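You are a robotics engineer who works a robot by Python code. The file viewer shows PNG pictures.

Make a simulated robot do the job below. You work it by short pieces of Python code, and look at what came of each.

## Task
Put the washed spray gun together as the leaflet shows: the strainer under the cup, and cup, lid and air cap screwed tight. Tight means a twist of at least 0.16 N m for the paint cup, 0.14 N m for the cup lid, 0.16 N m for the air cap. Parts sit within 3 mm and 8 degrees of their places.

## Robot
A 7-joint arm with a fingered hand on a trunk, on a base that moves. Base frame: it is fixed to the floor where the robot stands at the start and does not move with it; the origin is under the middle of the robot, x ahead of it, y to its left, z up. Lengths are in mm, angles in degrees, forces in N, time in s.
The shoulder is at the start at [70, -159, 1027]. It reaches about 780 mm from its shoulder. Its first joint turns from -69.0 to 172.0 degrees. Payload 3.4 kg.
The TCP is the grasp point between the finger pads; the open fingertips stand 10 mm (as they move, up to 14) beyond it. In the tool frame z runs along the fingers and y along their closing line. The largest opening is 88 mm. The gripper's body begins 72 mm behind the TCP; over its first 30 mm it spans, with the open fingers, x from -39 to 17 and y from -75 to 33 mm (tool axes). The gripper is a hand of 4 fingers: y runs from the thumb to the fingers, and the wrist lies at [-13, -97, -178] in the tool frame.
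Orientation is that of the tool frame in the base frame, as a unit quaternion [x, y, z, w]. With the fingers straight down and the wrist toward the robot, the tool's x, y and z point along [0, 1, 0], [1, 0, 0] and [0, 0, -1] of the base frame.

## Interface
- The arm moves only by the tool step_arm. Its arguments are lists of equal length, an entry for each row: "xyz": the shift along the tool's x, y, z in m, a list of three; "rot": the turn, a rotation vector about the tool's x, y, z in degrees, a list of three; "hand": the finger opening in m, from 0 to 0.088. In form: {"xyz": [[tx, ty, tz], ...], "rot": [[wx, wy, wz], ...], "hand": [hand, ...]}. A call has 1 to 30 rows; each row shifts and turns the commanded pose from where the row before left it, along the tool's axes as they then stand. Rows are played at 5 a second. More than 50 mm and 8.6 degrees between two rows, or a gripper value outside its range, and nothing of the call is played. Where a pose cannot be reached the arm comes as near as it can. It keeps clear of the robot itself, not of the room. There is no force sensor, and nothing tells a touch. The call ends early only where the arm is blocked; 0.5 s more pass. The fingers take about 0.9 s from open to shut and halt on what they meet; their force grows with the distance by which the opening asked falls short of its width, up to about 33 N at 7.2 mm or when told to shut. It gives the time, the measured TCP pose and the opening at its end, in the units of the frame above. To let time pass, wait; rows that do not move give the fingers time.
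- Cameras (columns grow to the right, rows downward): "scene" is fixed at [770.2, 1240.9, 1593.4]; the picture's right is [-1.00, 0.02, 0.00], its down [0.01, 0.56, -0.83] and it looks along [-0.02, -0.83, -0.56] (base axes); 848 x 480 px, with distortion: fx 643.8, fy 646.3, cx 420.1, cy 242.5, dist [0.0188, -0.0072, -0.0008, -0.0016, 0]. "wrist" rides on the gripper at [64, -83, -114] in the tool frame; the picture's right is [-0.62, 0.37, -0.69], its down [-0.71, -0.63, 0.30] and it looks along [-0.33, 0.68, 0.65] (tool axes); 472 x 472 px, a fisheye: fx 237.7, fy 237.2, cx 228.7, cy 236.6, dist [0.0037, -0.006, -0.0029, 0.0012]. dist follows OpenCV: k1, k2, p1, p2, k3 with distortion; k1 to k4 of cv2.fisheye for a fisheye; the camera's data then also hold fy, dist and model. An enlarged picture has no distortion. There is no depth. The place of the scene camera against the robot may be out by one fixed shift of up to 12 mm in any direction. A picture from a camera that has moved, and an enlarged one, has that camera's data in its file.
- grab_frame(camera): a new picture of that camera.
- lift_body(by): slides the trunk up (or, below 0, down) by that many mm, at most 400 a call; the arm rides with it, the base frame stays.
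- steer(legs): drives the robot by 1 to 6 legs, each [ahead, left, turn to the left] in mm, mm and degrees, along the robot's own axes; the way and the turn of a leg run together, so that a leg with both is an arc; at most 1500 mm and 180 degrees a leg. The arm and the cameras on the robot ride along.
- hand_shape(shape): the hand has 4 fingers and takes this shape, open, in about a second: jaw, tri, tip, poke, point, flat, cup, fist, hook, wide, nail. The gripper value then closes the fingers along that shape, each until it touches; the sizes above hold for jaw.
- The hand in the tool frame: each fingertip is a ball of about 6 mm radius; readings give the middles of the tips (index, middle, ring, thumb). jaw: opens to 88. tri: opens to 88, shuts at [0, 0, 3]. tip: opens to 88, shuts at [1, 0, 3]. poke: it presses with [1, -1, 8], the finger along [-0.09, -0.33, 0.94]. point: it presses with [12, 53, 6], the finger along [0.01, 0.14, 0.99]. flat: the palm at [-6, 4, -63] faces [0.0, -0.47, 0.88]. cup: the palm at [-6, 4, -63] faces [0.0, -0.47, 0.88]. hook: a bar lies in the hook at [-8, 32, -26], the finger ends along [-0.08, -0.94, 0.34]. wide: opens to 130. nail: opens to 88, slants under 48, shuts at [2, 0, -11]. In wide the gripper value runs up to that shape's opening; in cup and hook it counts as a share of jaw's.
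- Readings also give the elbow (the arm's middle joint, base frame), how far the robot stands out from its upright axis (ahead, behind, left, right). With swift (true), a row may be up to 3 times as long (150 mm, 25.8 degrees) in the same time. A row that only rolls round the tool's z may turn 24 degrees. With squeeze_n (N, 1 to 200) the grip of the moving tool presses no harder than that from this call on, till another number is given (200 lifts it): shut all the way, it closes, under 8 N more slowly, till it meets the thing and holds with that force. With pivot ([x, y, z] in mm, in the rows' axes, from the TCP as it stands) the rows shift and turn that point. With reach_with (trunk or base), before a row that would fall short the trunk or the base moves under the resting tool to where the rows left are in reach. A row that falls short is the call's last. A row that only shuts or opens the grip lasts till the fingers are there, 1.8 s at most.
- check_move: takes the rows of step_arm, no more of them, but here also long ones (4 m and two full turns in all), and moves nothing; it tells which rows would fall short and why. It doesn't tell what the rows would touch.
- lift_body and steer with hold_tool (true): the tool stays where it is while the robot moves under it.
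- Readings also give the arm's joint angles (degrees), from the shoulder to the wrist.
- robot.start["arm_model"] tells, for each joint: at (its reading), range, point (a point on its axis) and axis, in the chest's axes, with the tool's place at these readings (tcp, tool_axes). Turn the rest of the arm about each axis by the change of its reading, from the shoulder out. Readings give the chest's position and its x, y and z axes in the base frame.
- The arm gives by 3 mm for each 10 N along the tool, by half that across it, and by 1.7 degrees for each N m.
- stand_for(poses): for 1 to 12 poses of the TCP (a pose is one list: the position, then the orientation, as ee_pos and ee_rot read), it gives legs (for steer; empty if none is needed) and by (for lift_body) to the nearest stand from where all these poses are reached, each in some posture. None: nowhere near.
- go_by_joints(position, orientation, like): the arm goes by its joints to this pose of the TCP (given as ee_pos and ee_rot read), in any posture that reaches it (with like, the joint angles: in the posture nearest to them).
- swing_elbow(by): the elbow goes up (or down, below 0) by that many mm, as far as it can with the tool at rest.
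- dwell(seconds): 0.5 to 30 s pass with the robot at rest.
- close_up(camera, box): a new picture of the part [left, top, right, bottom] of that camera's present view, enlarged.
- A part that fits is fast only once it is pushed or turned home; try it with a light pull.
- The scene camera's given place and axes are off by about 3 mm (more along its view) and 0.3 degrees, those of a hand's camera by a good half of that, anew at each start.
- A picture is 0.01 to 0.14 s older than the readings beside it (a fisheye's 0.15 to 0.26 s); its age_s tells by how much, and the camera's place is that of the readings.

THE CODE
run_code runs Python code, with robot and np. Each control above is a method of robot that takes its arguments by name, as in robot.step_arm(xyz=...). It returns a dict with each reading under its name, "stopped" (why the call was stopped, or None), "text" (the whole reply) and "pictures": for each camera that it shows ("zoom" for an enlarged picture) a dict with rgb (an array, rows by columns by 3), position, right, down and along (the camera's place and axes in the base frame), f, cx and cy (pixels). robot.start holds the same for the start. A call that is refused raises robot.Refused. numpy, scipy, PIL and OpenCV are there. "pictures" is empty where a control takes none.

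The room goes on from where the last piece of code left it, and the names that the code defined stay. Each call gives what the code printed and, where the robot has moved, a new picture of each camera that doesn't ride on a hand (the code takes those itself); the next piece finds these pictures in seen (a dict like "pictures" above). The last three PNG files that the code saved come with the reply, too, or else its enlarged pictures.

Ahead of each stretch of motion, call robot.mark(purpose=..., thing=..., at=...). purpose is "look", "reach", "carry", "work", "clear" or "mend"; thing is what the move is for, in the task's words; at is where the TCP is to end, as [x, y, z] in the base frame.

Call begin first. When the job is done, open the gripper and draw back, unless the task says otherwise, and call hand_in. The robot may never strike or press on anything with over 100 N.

Request:
begin()

```text
The code runs in /workdir/runs/start0.
t: 0.0
ee_pos: [239.0, 234.4, 1198.0]
ee_rot: [0.707, 0.707, 0.001, -0.001]
gripper_width: 87.9
shape: jaw
fingertips: [[4.8, 49.3, 2.6], [-8.9, 50.5, 3.4], [-23.0, 50.6, -0.4], [0.0, -49.9, 1.2]]
joint angles: [154.0, -17.7, 108.7, 61.4, 108.9, 110.1, -93.2]
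elbow: [174.8, -47.4, 1264.4]
trunk travel left (down, up): [-649.0, 191.0]
robot x, y, heading: [-1.7, -1.3, -0.1]
stands out: [304.0, 250.0, 319.0, 251.0]
chest position: [0.3, 0.2, 1026.2]
chest axes: [[1.0, 0.0, 0.0001], [0.0, 1.0, -0.0001], [-0.0001, 0.0001, 1.0]]
at 0 s; pictures: scene
```

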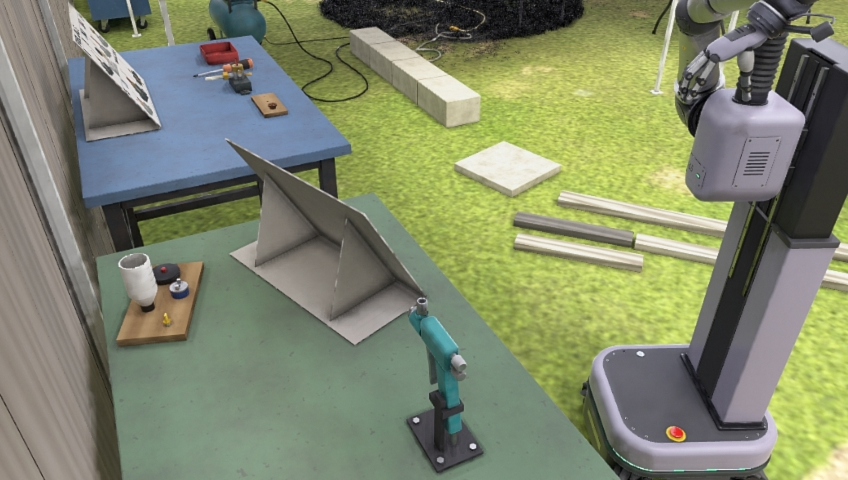

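```python
import json
from PIL import Image
s=robot.start
for k,v in s.items():
    if k not in('pictures','text'): print(k,v)
for k,p in s['pictures'].items():
    print(k,{a:b for a,b in p.items() if a!='rgb'})
r=robot.grab_frame(camera='wrist')
print(r['text'])
Image.fromarray(r['pictures']['wrist']['rgb']).resize((944,944)).save('w.png')
r=robot.close_up(camera='scene',box=[100,235,240,355]); Image.fromarray(r['pictures']['zoom']['rgb']).save('z1.png')
print({a:b for a,b in r['pictures']['zoom'].items() if a!='rgb'}, r['pictures']['zoom']['rgb'].shape)
r=robot.close_up(camera='scene',box=[350,280,540,480]); Image.fromarray(r['pictures']['zoom']['rgb']).save('z2.png')
```

```text
stopped None
t 0.0
ee_pos [239.0, 234.4, 1198.0]
ee_rot [0.707, 0.707, 0.001, -0.001]
gripper_width 87.9
shape jaw
fingertips [[4.8, 49.3, 2.6], [-8.9, 50.5, 3.4], [-23.0, 50.6, -0.4], [0.0, -49.9, 1.2]]
joint angles [154.0, -17.7, 108.7, 61.4, 108.9, 110.1, -93.2]
elbow [174.8, -47.4, 1264.4]
trunk travel left (down, up) [-649.0, 191.0]
robot x, y, heading [-1.7, -1.3, -0.1]
stands out [304.0, 250.0, 319.0, 251.0]
chest position [0.3, 0.2, 1026.2]
chest axes [[1.0, 0.0, 0.0001], [0.0, 1.0, -0.0001], [-0.0001, 0.0001, 1.0]]
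arm_model {'at': [153.97, -17.7, 108.74, 61.38, 108.92, 110.06, -93.18], 'range': [[-66.0, 170.0], [-23.0, 147.0], [-147.0, 147.0], [2.0, 144.0], [-164.0, 164.0], [-115.0, 115.0], [-172.0, 172.0]], 'point': [[70.1, -92.2, 0.3], [70.1, -158.8, 0.3], [105.1, -133.3, 72.1], [175.2, -48.1, 236.3], [176.0, 34.9, 288.1], [143.4, 221.3, 349.1], [176.5, 221.3, 305.2]], 'axis': [[0.0, -1.0, -0.0001], [0.8985, 0.0, -0.439], [0.4182, 0.304, 0.856], [-0.808, -0.3061, 0.5034], [-0.1641, 0.9375, 0.3068], [-0.7973, 0.0571, -0.6009], [0.6019, 0.0008, -0.7986]], 'slides': [False, False, False, False, False, False, False], 'tcp': [240.3, 234.1, 171.3], 'tool_axes': [[0.0008, 1.0, 0.0017], [1.0, -0.0008, 0.0001], [0.0001, 0.0017, -1.0]]}
scene {'position': array([ 770.2, 1240.9, 1593.4]), 'right': array([-0.9997,  0.0247,  0.    ]), 'down': array([ 0.0139,  0.5633, -0.8262]), 'along': array([-0.0204, -0.8259, -0.5634]), 'f': 643.8, 'cx': 420.1, 'cy': 242.5, 'fy': 646.3, 'dist': array([ 0.0188, -0.0072, -0.0008, -0.0016,  0.    ]), 'model': 'radial', 'age_s': 0.04}
wrist {'position': array([ 156.4,  299.2, 1313.1]), 'right': array([ 0.3684, -0.6211,  0.6918]), 'down': array([-0.6301, -0.7139, -0.3054]), 'along': array([ 0.6836, -0.3234, -0.6543]), 'f': 237.7, 'cx': 228.7, 'cy': 236.6, 'fy': 237.2, 'dist': array([ 0.0037, -0.006 , -0.0029,  0.0012]), 'model': 'fisheye', 'age_s': 0.243}
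taken
{'position': array([ 770.2, 1240.9, 1593.4]), 'right': array([-0.9997,  0.0247,  0.    ]), 'down': array([ 0.0139,  0.5633, -0.8262]), 'along': array([-0.0204, -0.8259, -0.5634]), 'f': 2601.3, 'cx': 1429.1, 'cy': 29.8, 'age_s': 0.04} (482, 848, 3)
at 0 s; pictures: w.png, z1.png, z2.png
```

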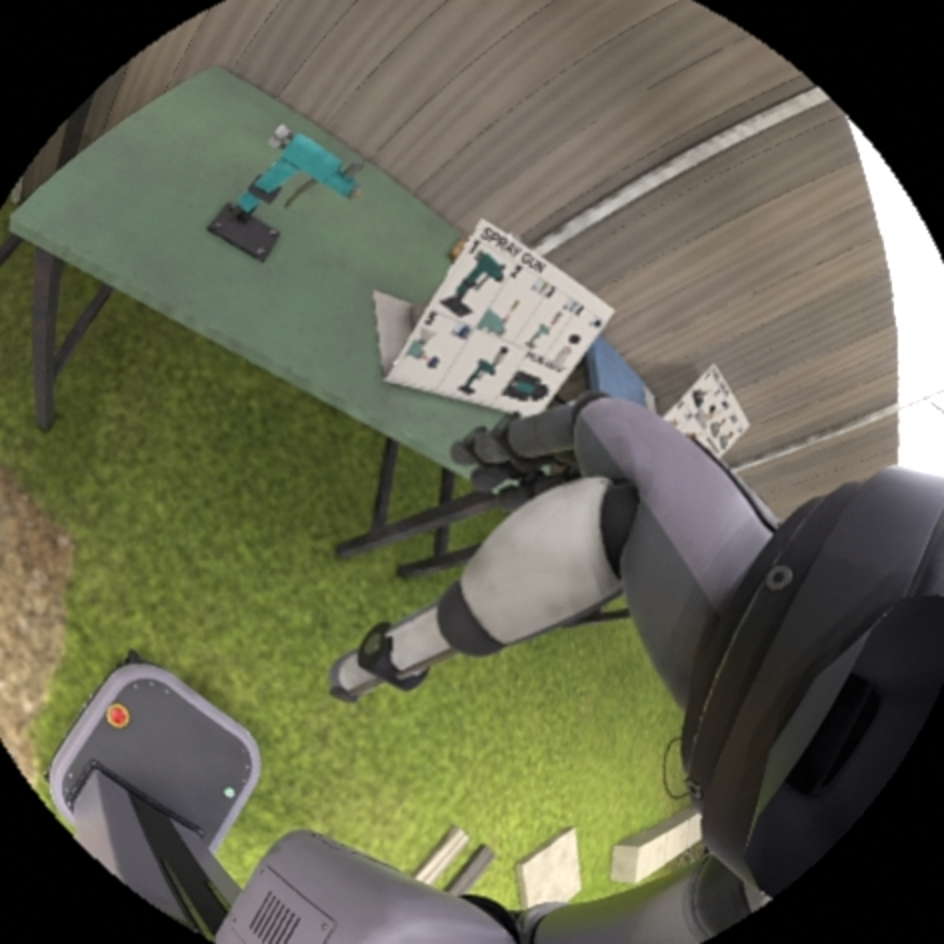

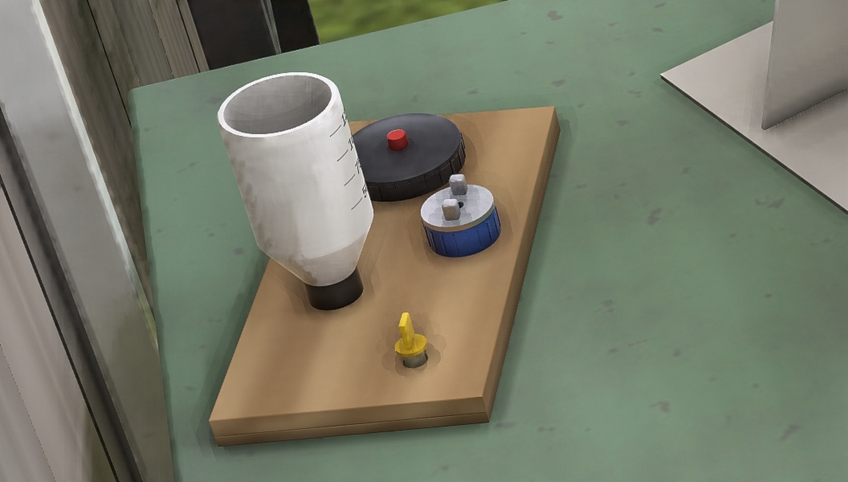

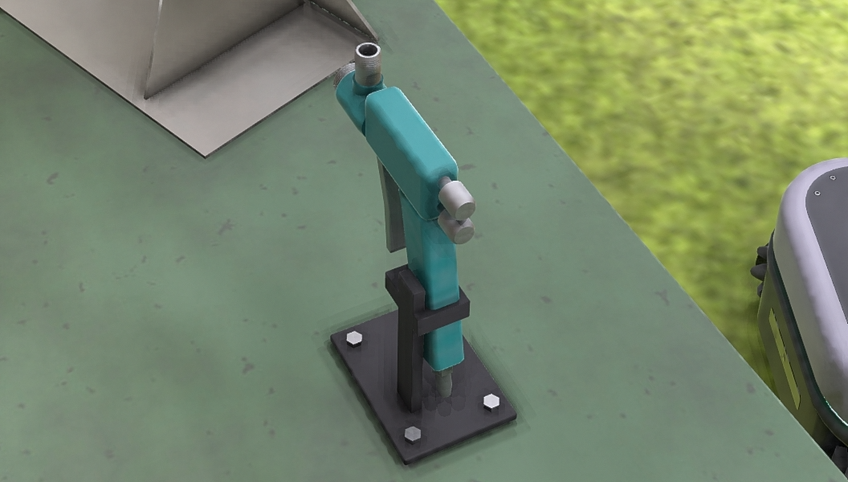

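```python
def Z(cam,box,name,scale=1):
    r=robot.close_up(camera=cam,box=box); p=r['pictures']['zoom']
    im=Image.fromarray(p['rgb'])
    if scale!=1: im=im.resize((int(im.width*scale),int(im.height*scale)),Image.LANCZOS)
    im.save(name); return p
pl=Z('wrist',[190,100,312,215],'z1.png',2)
pg0=Z('wrist',[95,50,195,140],'z2.png',2)
print({a:b for a,b in pg0.items() if a!='rgb'},pg0['rgb'].shape)
pg1=Z('scene',[385,285,485,385],'z3.png',1.5)
```

```text
{'position': array([ 156.4,  299.2, 1313.1]), 'right': array([ 0.3684, -0.6211,  0.6918]), 'down': array([-0.6301, -0.7139, -0.3054]), 'along': array([ 0.6836, -0.3234, -0.6543]), 'f': 626.5, 'cx': 549.1, 'cy': 744.0, 'age_s': 0.243} (472, 472, 3)
at 0 s; pictures: z1.png, z2.png, z3.png
```

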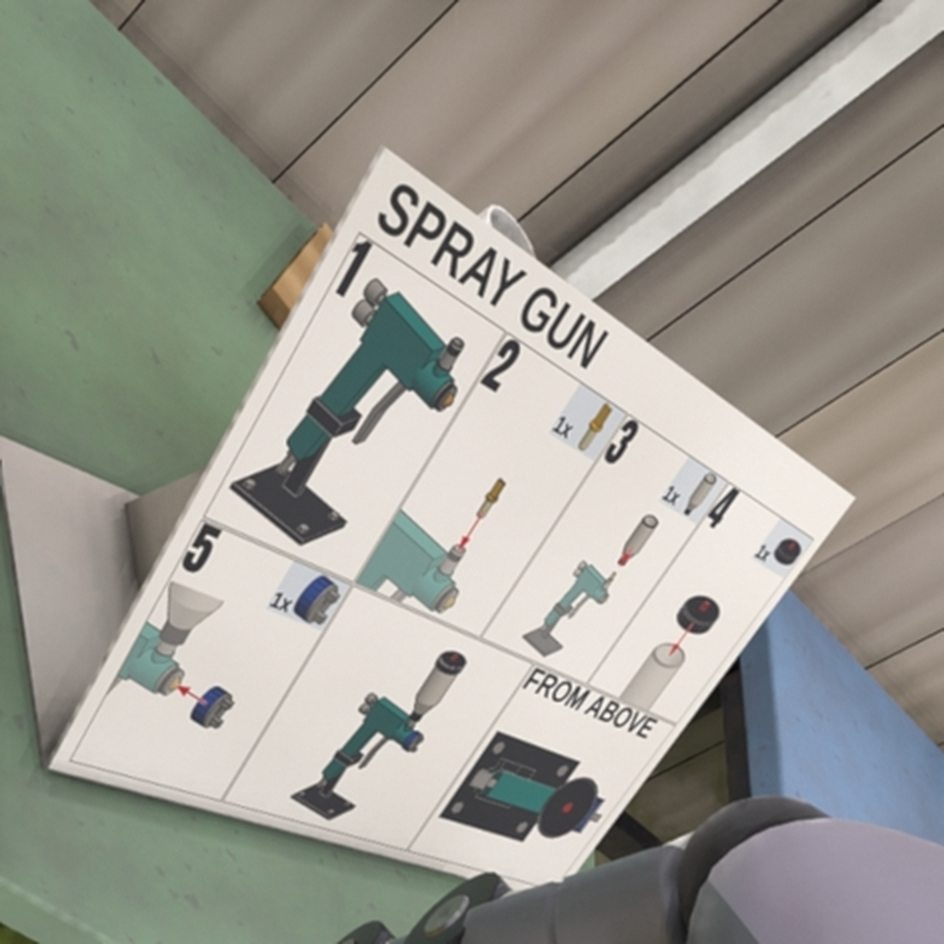

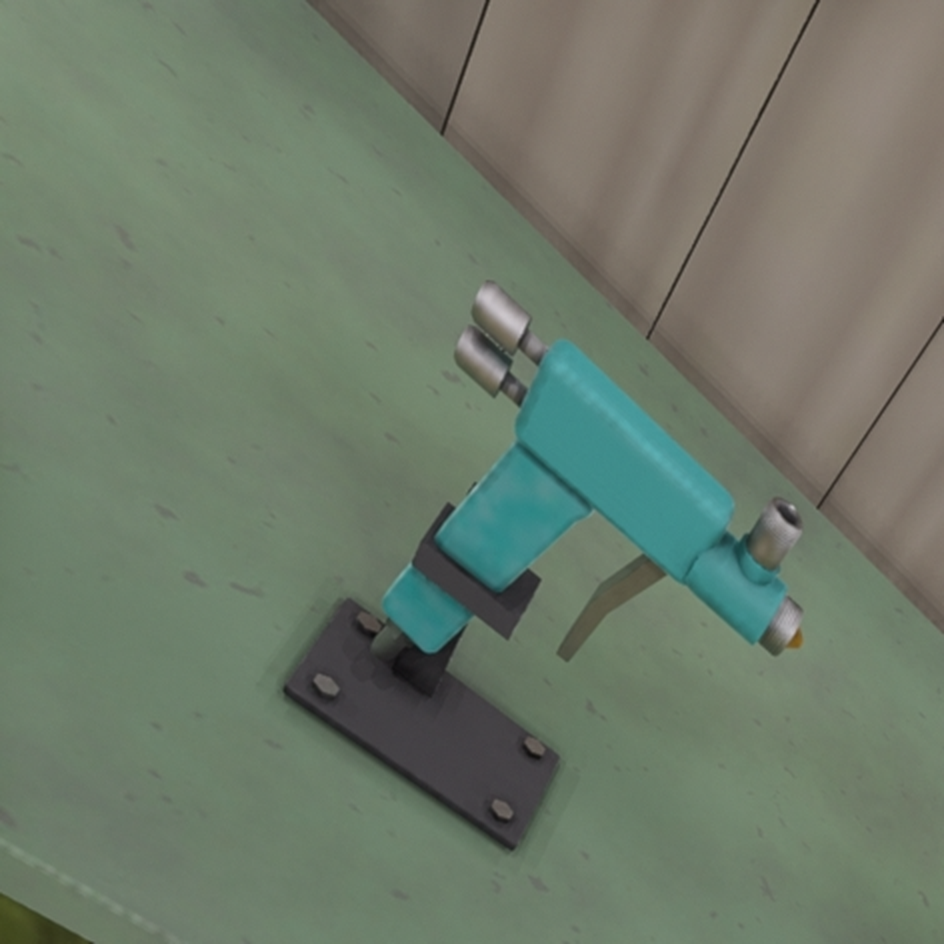

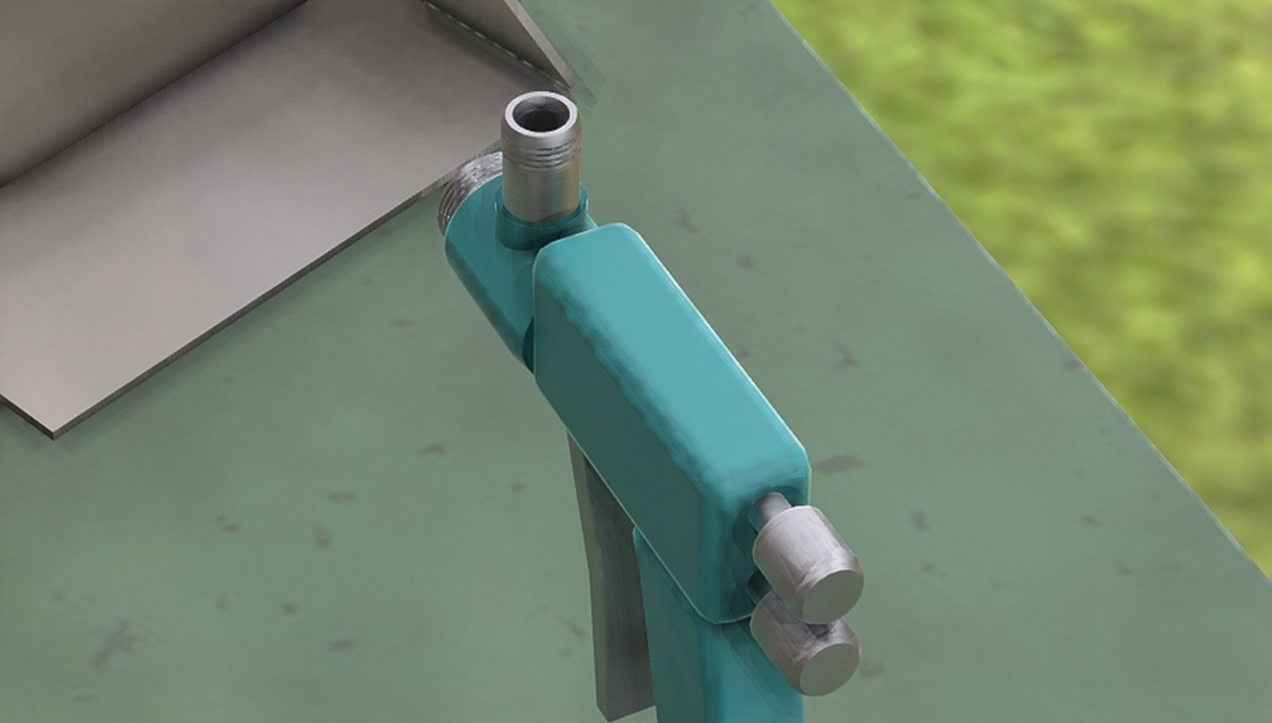

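```python
p=Z('wrist',[230,130,300,190],'z1.png',2.2)
p=Z('wrist',[195,150,260,205],'z2.png',2.2)
p=Z('wrist',[225,165,290,210],'z3.png',2.2)
```

```text
at 0 s; pictures: z1.png, z2.png, z3.png
```

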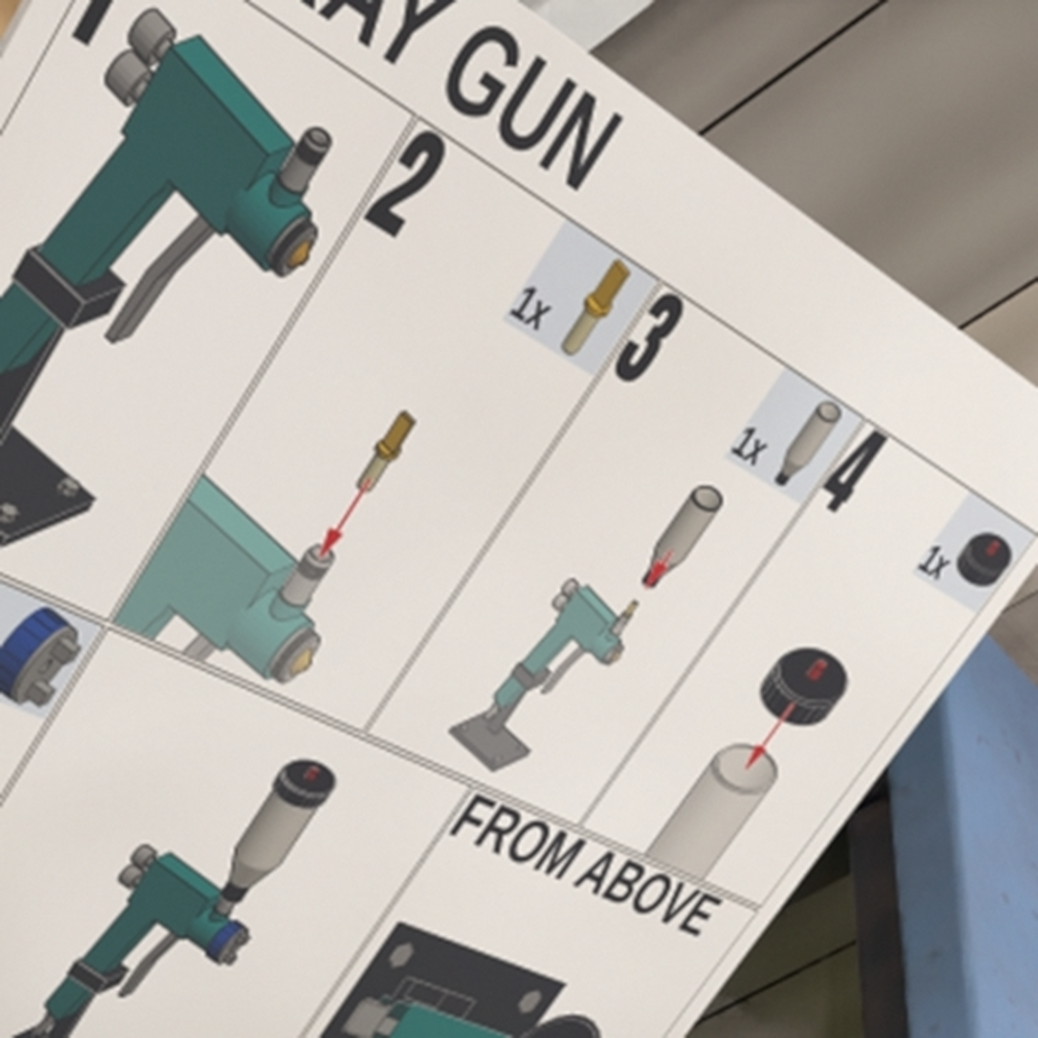

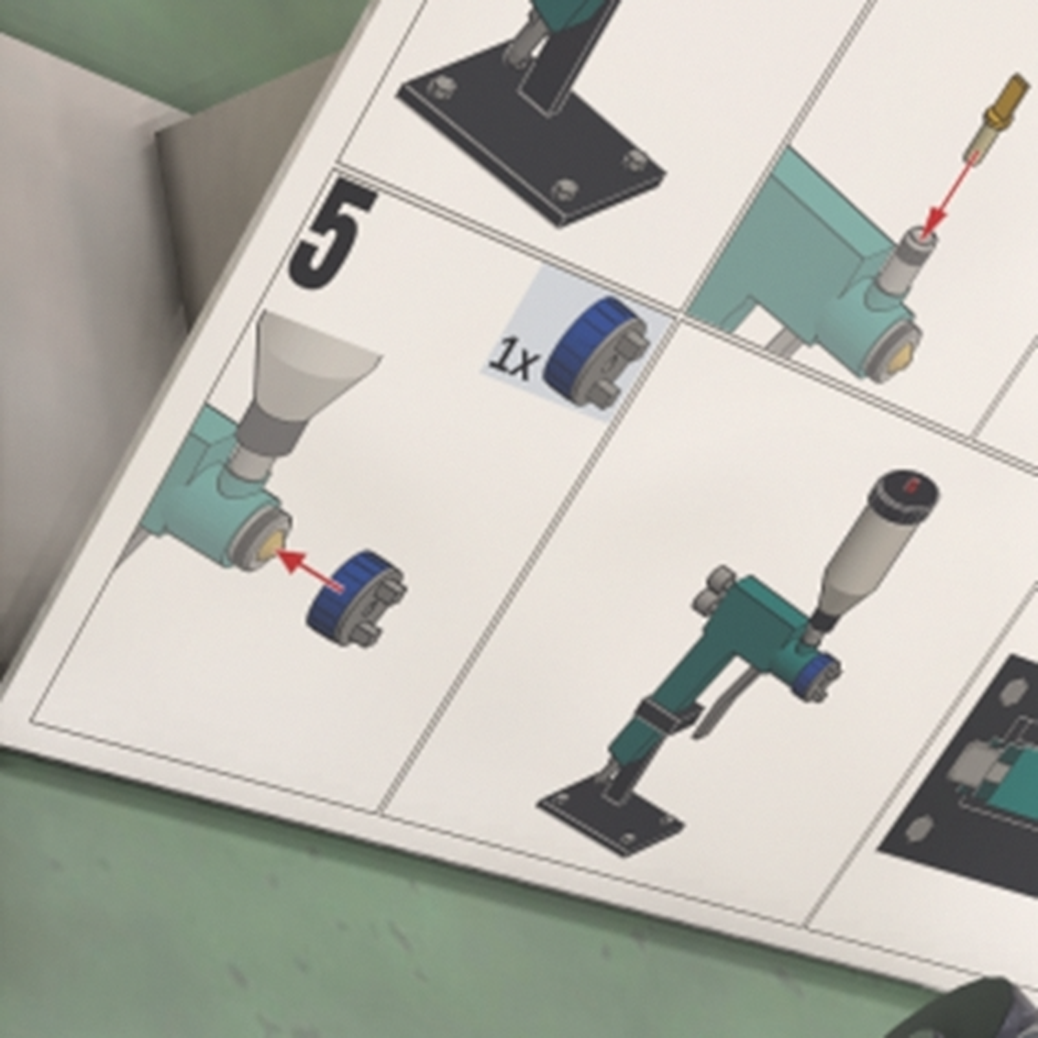

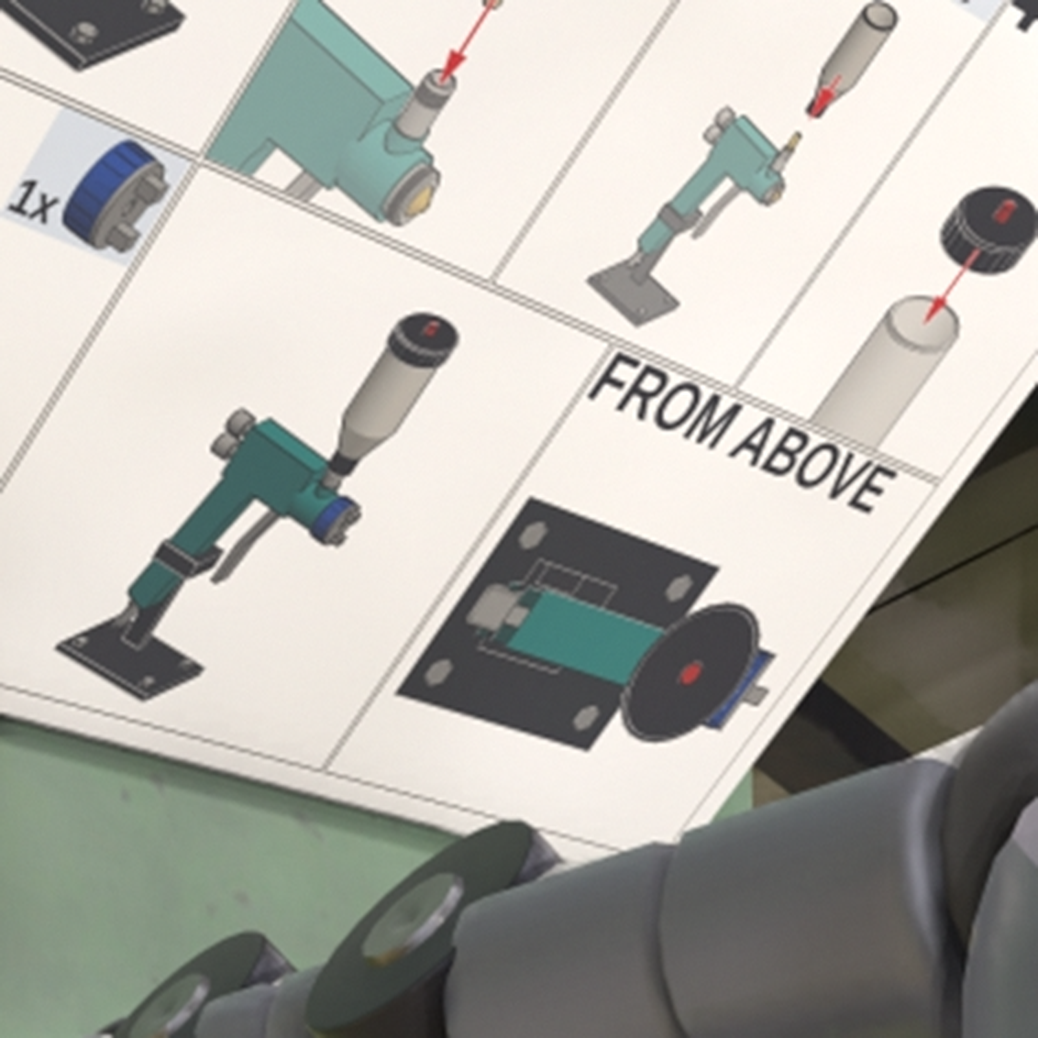

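```python
import cv2
from scipy.spatial.transform import Rotation as Rot
from scipy.optimize import least_squares
np.set_printoptions(precision=2,suppress=True,linewidth=150)
def ray(p,u,v):
    m=p.get('model')
    f=p['f'];fy=p.get('fy',f)
    K=np.array([[f,0,p['cx']],[0,fy,p['cy']],[0,0,1.]])
    if m=='fisheye':
        x=(u-p['cx'])/f;y=(v-p['cy'])/fy;td=np.hypot(x,y);t=td;k=p['dist']
        for i in range(20): t=td/(1+k[0]*t**2+k[1]*t**4+k[2]*t**6+k[3]*t**8)
        d=np.array([np.sin(t)*x/td,np.sin(t)*y/td,np.cos(t)])
    elif m=='radial':
        q=cv2.undistortPoints(np.array([[[u,v]]],float),K,np.array(p['dist']))[0,0]; d=np.array([q[0],q[1],1])
    else: d=np.array([(u-p['cx'])/f,(v-p['cy'])/fy,1])
    d=d[0]*p['right']+d[1]*p['down']+d[2]*p['along']
    return np.array(p['position'],float),d/np.linalg.norm(d)
def proj(p,X):
    X=np.atleast_2d(np.array(X,float))-p['position']
    c=np.stack([X@p['right'],X@p['down'],X@p['along']],1)
    m=p.get('model');f=p['f'];fy=p.get('fy',f)
    if m=='fisheye':
        r=np.hypot(c[:,0],c[:,1]);t=np.arctan2(r,c[:,2]);k=p['dist']
        td=t*(1+k[0]*t**2+k[1]*t**4+k[2]*t**6+k[3]*t**8);x=c[:,0]/r*td;y=c[:,1]/r*td
    else:
        x=c[:,0]/c[:,2];y=c[:,1]/c[:,2]
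        if m=='radial':
            k1,k2,p1,p2,k3=p['dist'];r2=x*x+y*y;g=1+k1*r2+k2*r2*r2
            x,y=x*g+2*p1*x*y+p2*(r2+2*x*x),y*g+p1*(r2+2*y*y)+2*p2*x*y
    return np.stack([f*x+p['cx'],fy*y+p['cy']],1)
def tri(*rays):
    A=np.zeros((3,3));b=np.zeros(3)
    for o,d in rays:
        M=np.eye(3)-np.outer(d,d);A+=M;b+=M@o
    X=np.linalg.solve(A,b)
    return X,[round(float(np.linalg.norm(np.cross(X-o,d))),2) for o,d in rays]
def onz(r,z):
    o,d=r;return o+d*(z-o[2])/d[2]
def rs(p,u,v,s): return ray(p,(u+.5)/s-.5,(v+.5)/s-.5)
print('inlet',tri(rs(pg0,788,514,2),rs(pg1,541,115,1.5)))
pb=Z('scene',[400,395,500,480],'z1.png',1.5)
pw=Z('wrist',[95,90,150,140],'z2.png',2)
sc0=robot.start['pictures']['scene']; w0=robot.start['pictures']['wrist']
```

```text
inlet (array([749.25, 510.2 , 991.27]), [0.47, 0.47])
at 0 s; pictures: z1.png, z2.png
```

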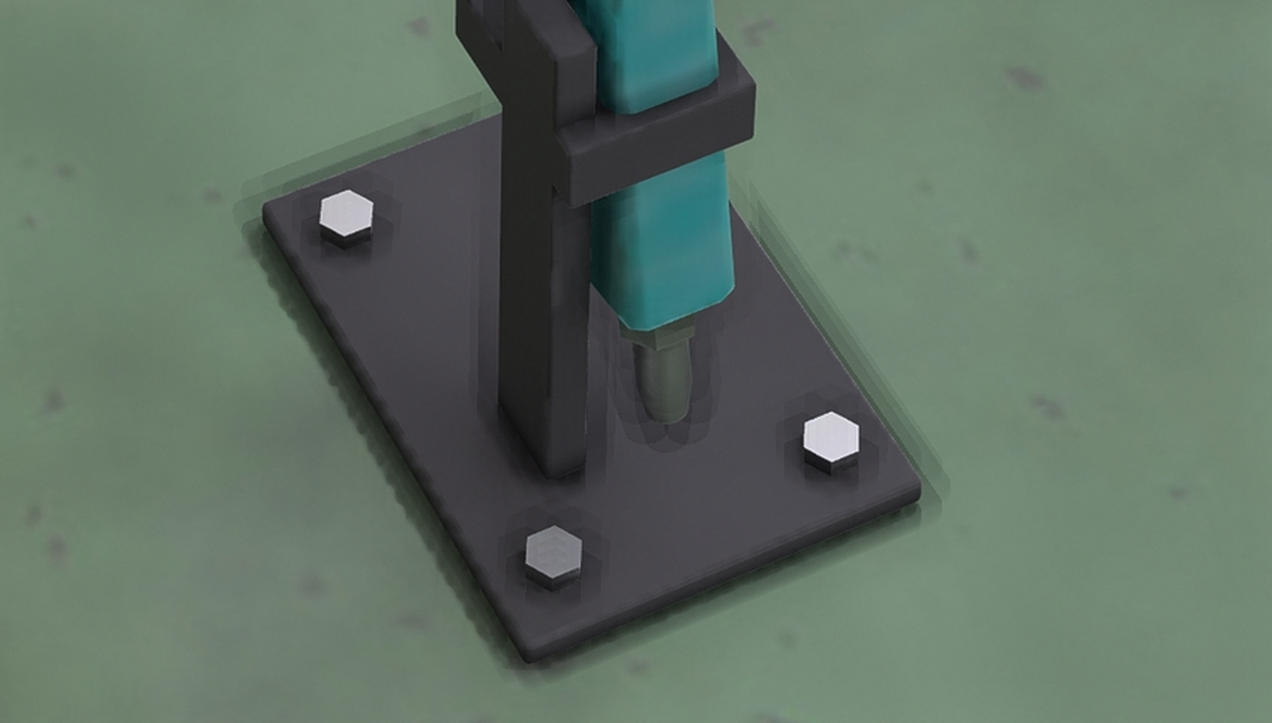

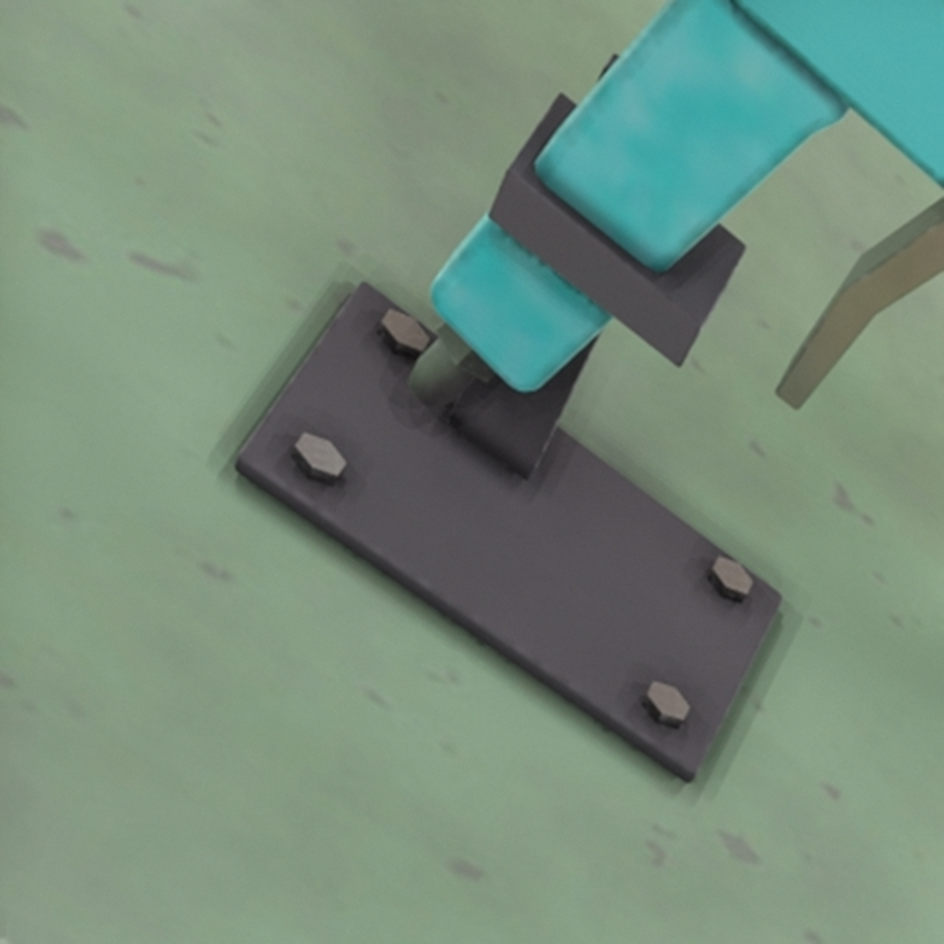

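```python
B1=tri(rs(pb,831,436,1.5),rs(pw,320,455,2));B2=tri(rs(pb,553,551,1.5),rs(pw,404,331,2));B3=tri(rs(pb,346,213,1.5),rs(pw,731,577,2))
print(B1,B2,B3)
d=B3[0]-B2[0];print('heading',np.degrees(np.arctan2(d[1],d[0])),np.linalg.norm(d)); d=B2[0]-B1[0];print(np.degrees(np.arctan2(d[1],d[0])),np.linalg.norm(d))
print('corner',tri(rs(pb,920,486,1.5),rs(pw,237,462,2)))
zt=B1[0][2]-11
for n,uv in dict(tc_near=(372,192),tc_far=(96,257),tedge_near=(618,479),tedge_far=(122,479),lf1=(230,254),lf2=(355,344),lf3=(424,297),b1=(118,346),b2=(186,341),b3=(204,266)).items():
    print(n,onz(ray(sc0,*uv),zt))
print('leaf top R',tri(ray(sc0,226,139),rs(pl,855,497,2)))
print('leaf top L',tri(ray(sc0,348,215),rs(pl,384,148,2)))
print('leaf bot L',tri(ray(sc0,424,295),rs(pl,50,768,2)))
for uv in [(12,228),(218,66)]: print(onz(rs(w0,*uv,2),zt))
pp=Z('scene',[112,245,212,350],'z1.png',1.6)
pq=Z('scene',[150,270,200,335],'z2.png',1.6)
```

```text
(array([672.68, 607.54, 784.34]), [2.03, 2.03]) (array([723.49, 630.8 , 784.56]), [1.96, 1.96]) (array([758.48, 554.31, 783.72]), [1.51, 1.51])
heading -65.41516823490323 84.11719659198407
24.59695479145275 55.872912190563575
corner (array([656.93, 613.91, 778.04]), [2.25, 2.25])
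tc_near [ 857.55 -192.03  773.34]
tc_far [1446.36   77.62  773.34]
tedge_near [464.73 660.27 773.34]
tedge_far [1191.63  640.76  773.34]
lf1 [1159.1    73.29  773.34]
lf2 [868.1  365.35 773.34]
lf3 [737.43 232.79 773.34]
b1 [1298.72  359.    773.34]
b2 [1179.25  349.1   773.34]
b3 [1204.77  116.45  773.34]
leaf top R (array([1131.7 ,   39.32, 1036.47]), [4.44, 4.44])
leaf top L (array([ 865.38,  339.46, 1031.63]), [2.94, 2.94])
leaf bot L (array([736.31, 231.78, 775.5 ]), [1.99, 1.99])
[389.23 776.21 773.34]
[1003.8  1069.43  773.34]
at 0 s; pictures: z1.png, z2.png
```

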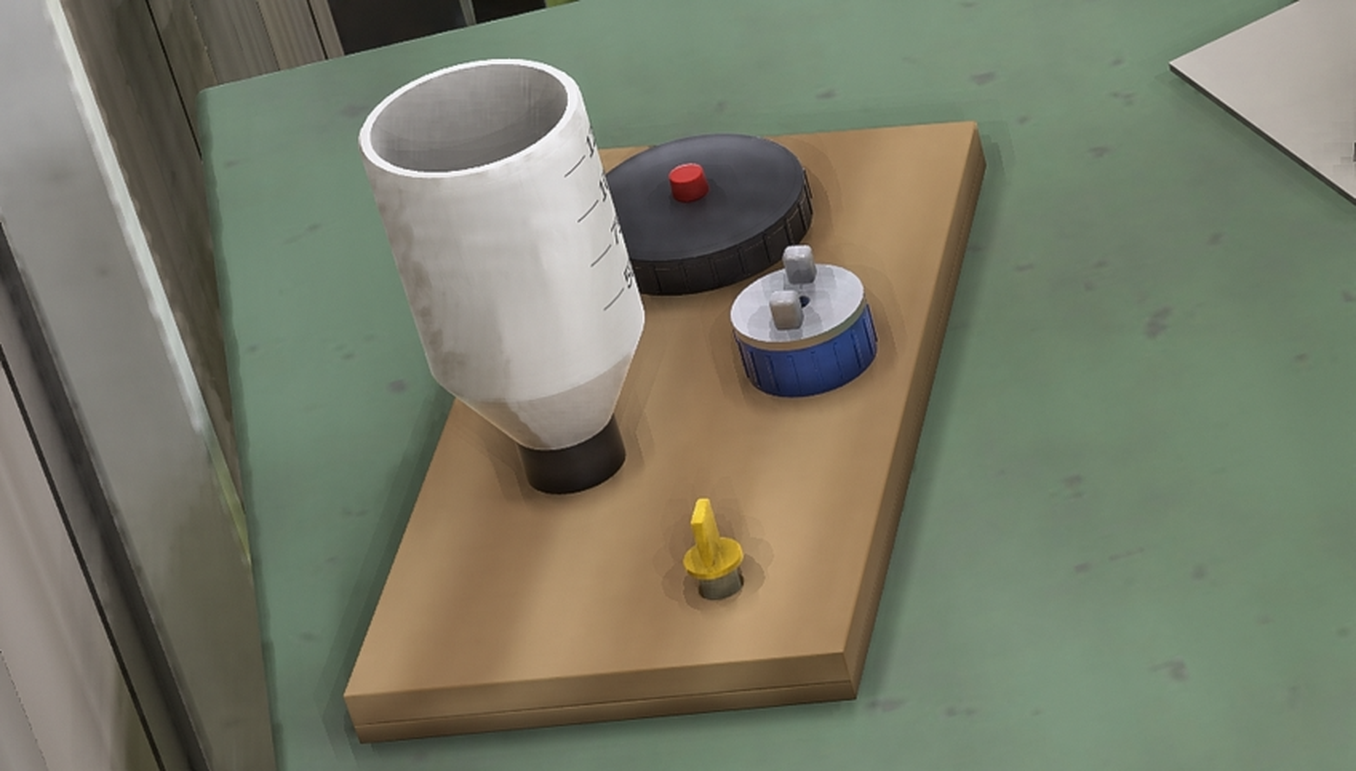

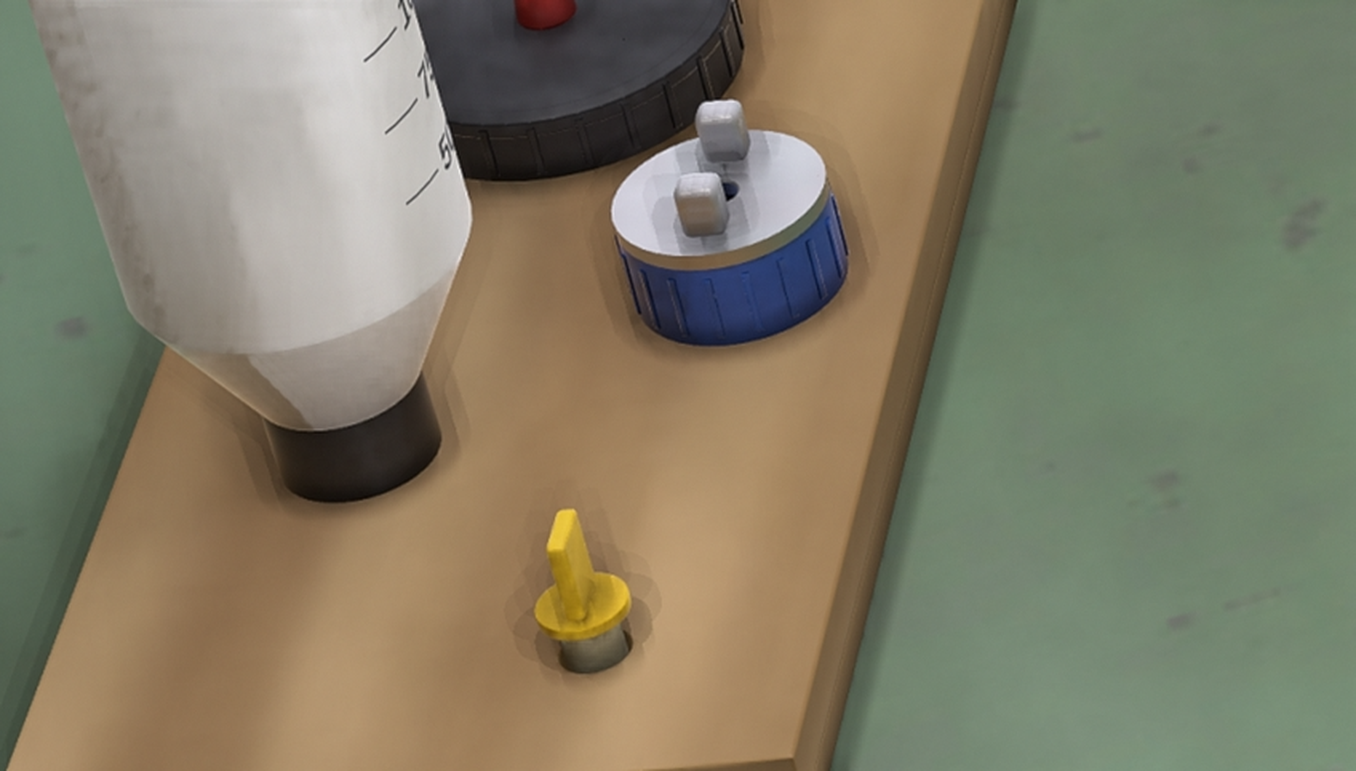

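```python
pr=Z('scene',[560,200,848,480],'z1.png',1.6)
pr2=Z('wrist',[15,320,160,471],'z2.png',2)
pr3=Z('wrist',[0,90,300,310],'z3.png',2.4)
```

```text
at 0 s; pictures: z1.png, z2.png, z3.png
```

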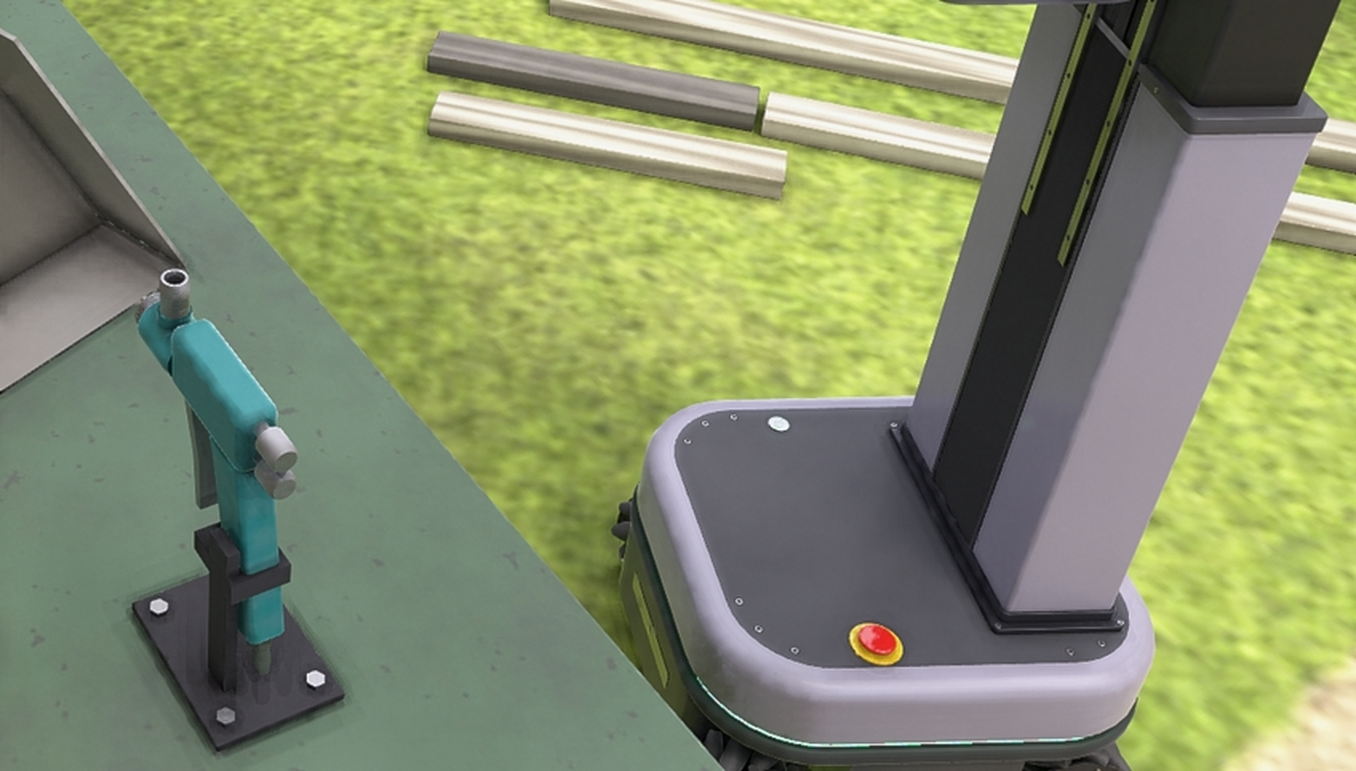

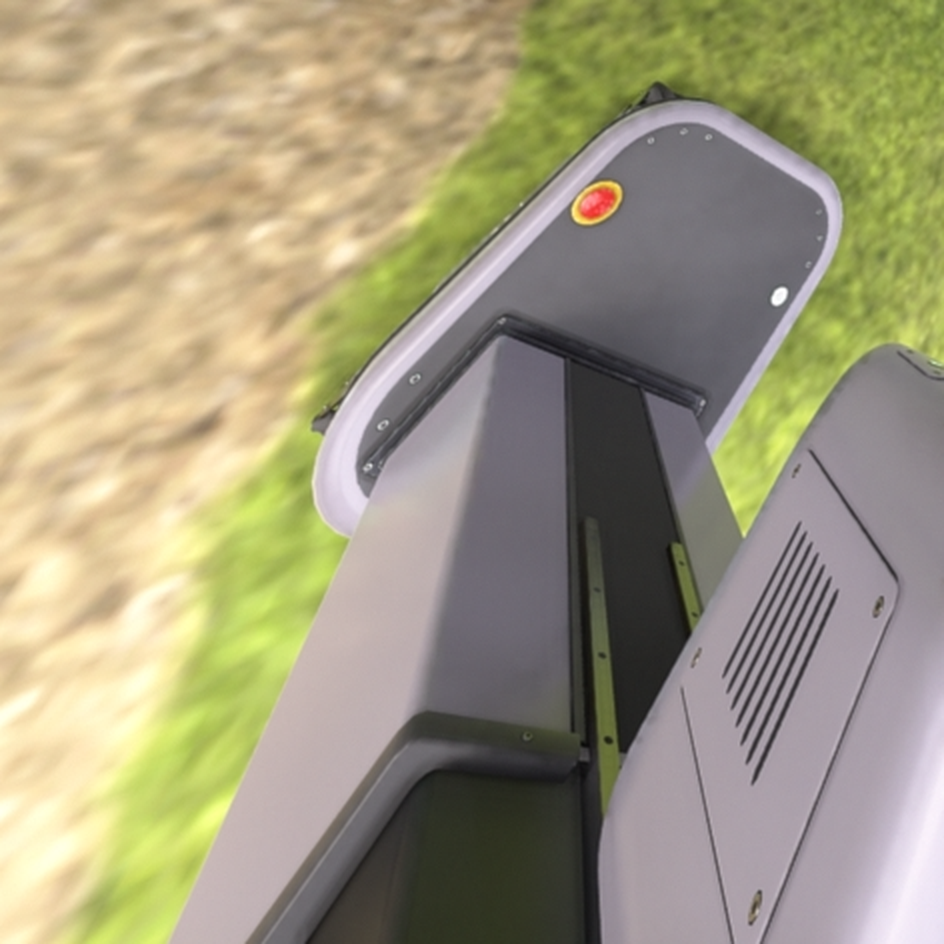

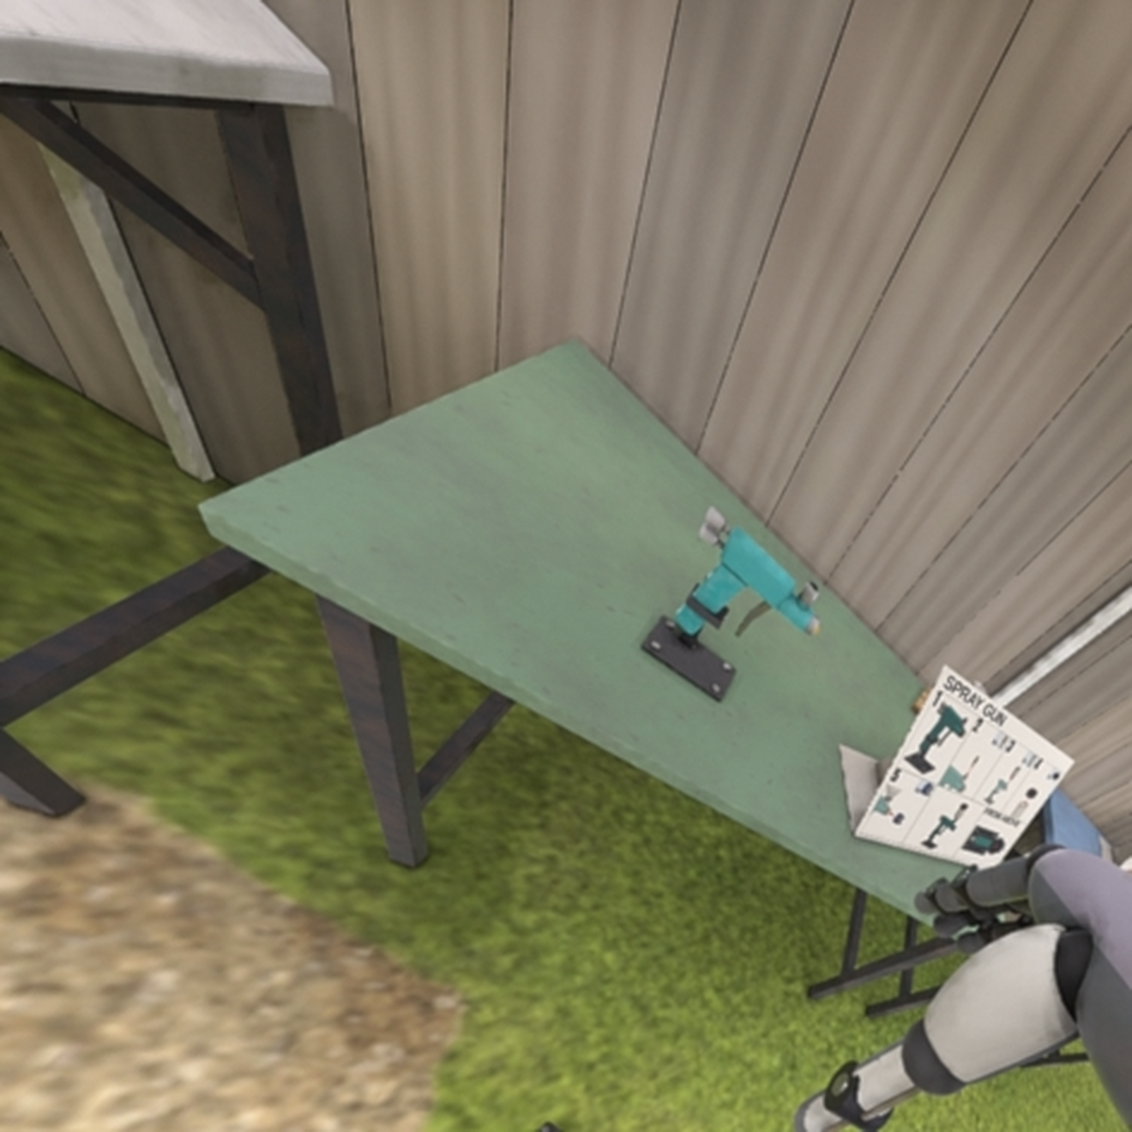

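```python
TH=np.radians(24.6)
U=np.array([np.cos(TH),np.sin(TH),0]);V=np.array([-np.sin(TH),np.cos(TH),0]);ZZ=np.array([0,0,1.])
def T(X): X=np.array(X);return np.array([X@U,X@V,X[2]])
def W(u,v,z): return u*U+v*V+z*ZZ
print('col front left', tri(rs(pr,1007,610,1.6),rs(pr2,502,337,2)))
print('white btn', tri(rs(pr,778,423,1.6),rs(pr2,779,296,2)))
zb=tri(rs(pr,778,423,1.6),rs(pr2,779,296,2))[0][2]
for uv in [(1007,610),(1113,610),(905,425)]: print(onz(rs(pr,*uv,1.6),zb+15))
print('leg L foot',T(onz(rs(pr3,415,866,2.4),0)),T(onz(rs(pr3,390,858,2.4),0)),T(onz(rs(pr3,430,853,2.4),0)))
print('leg R foot',T(onz(rs(pr3,812,997,2.4),0)),T(onz(rs(pr3,870,1016,2.4),0)))
print('corner',T(onz(rs(pr3,200,507,2.4),zt)),T(onz(rs(pr3,577,338,2.4),zt)))
print('chest', onz(ray(sc0,740,200),900))
for y in (100,): 
    for uv in [(700,198),(780,198),(690,160),(800,110),(735,102)]:
        o,d=ray(sc0,*uv); print(uv,o+d*(y-o[1])/d[1])
# parts
zb_=zt+18
for n,uv in dict(c1=(345,695),c2=(843,652),c3=(975,122)).items(): print(n,T(onz(rs(pp,*uv,1.6),zb_)))
for n,uv in dict(c1=(361,742),c2=(857,698),c3=(986,167)).items(): print(n,T(onz(rs(pp,*uv,1.6),zt)))
for n,uv in dict(strainer=(720,580),cup=(572,460),cap=(810,350),lid=(700,225)).items(): print(n,T(onz(rs(pp,*uv,1.6),zb_)))
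print('inlet',T([749.25,510.2,991.27]))
for n,uv in dict(tc_near=(372,192),tc_far=(96,257),tedge_near=(618,479),lf1=(230,254),lf2=(355,344),lf3=(424,297)).items():
    print(n,T(onz(ray(sc0,*uv),zt)))
print(T([1131.7,39.32,1036.47]),T([865.38,339.46,1031.63]))
```

```text
col front left (array([-56.46, 125.15, 250.44]), [2.29, 2.29])
white btn (array([  73.49, -150.91,  229.69]), [2.87, 2.87])
[-57.93 119.34 244.69]
[-159.23  121.84  244.69]
[ -51.99 -131.34  244.69]
leg L foot [733.99 498.48   0.  ] [733.5  535.51   0.  ] [772.42 492.88   0.  ]
leg R foot [ 733.45 -482.13    0.  ] [ 733.82 -736.79    0.  ]
corner [691.73 561.79 773.34] [1359.15  561.87  773.34]
chest [ 66.33  83.19 900.  ]
(700, 198) [161.68 100.   916.23]
(780, 198) [ -6.02 100.   913.5 ]
(690, 160) [ 203.55  100.   1004.07]
(800, 110) [  17.49  100.   1106.74]
(735, 102) [ 147.03  100.   1124.46]
c1 [1328.98 -210.21  791.34]
c2 [1216.61 -172.63  791.34]
c3 [1144.99 -386.46  791.34]
c1 [1329.46 -213.2   773.34]
c2 [1216.3  -175.61  773.34]
c3 [1144.7  -389.25  773.34]
strainer [1240.03 -213.83  791.34]
cup [1267.72 -279.52  791.34]
cap [1204.5  -299.53  791.34]
lid [1222.97 -370.25  791.34]
inlet [893.63 151.99 991.27]
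tc_near [ 699.78 -531.58  773.34]
tc_far [1347.39 -531.52  773.34]
tedge_near [697.41 406.89 773.34]
lf1 [1084.4  -415.87  773.34]
lf2 [941.4  -29.18 773.34]
lf3 [767.41 -95.32 773.34]
[1045.35 -435.35 1036.47] [ 928.15  -51.59 1031.63]
at 0 s; pictures: none, as the robot has not moved
```

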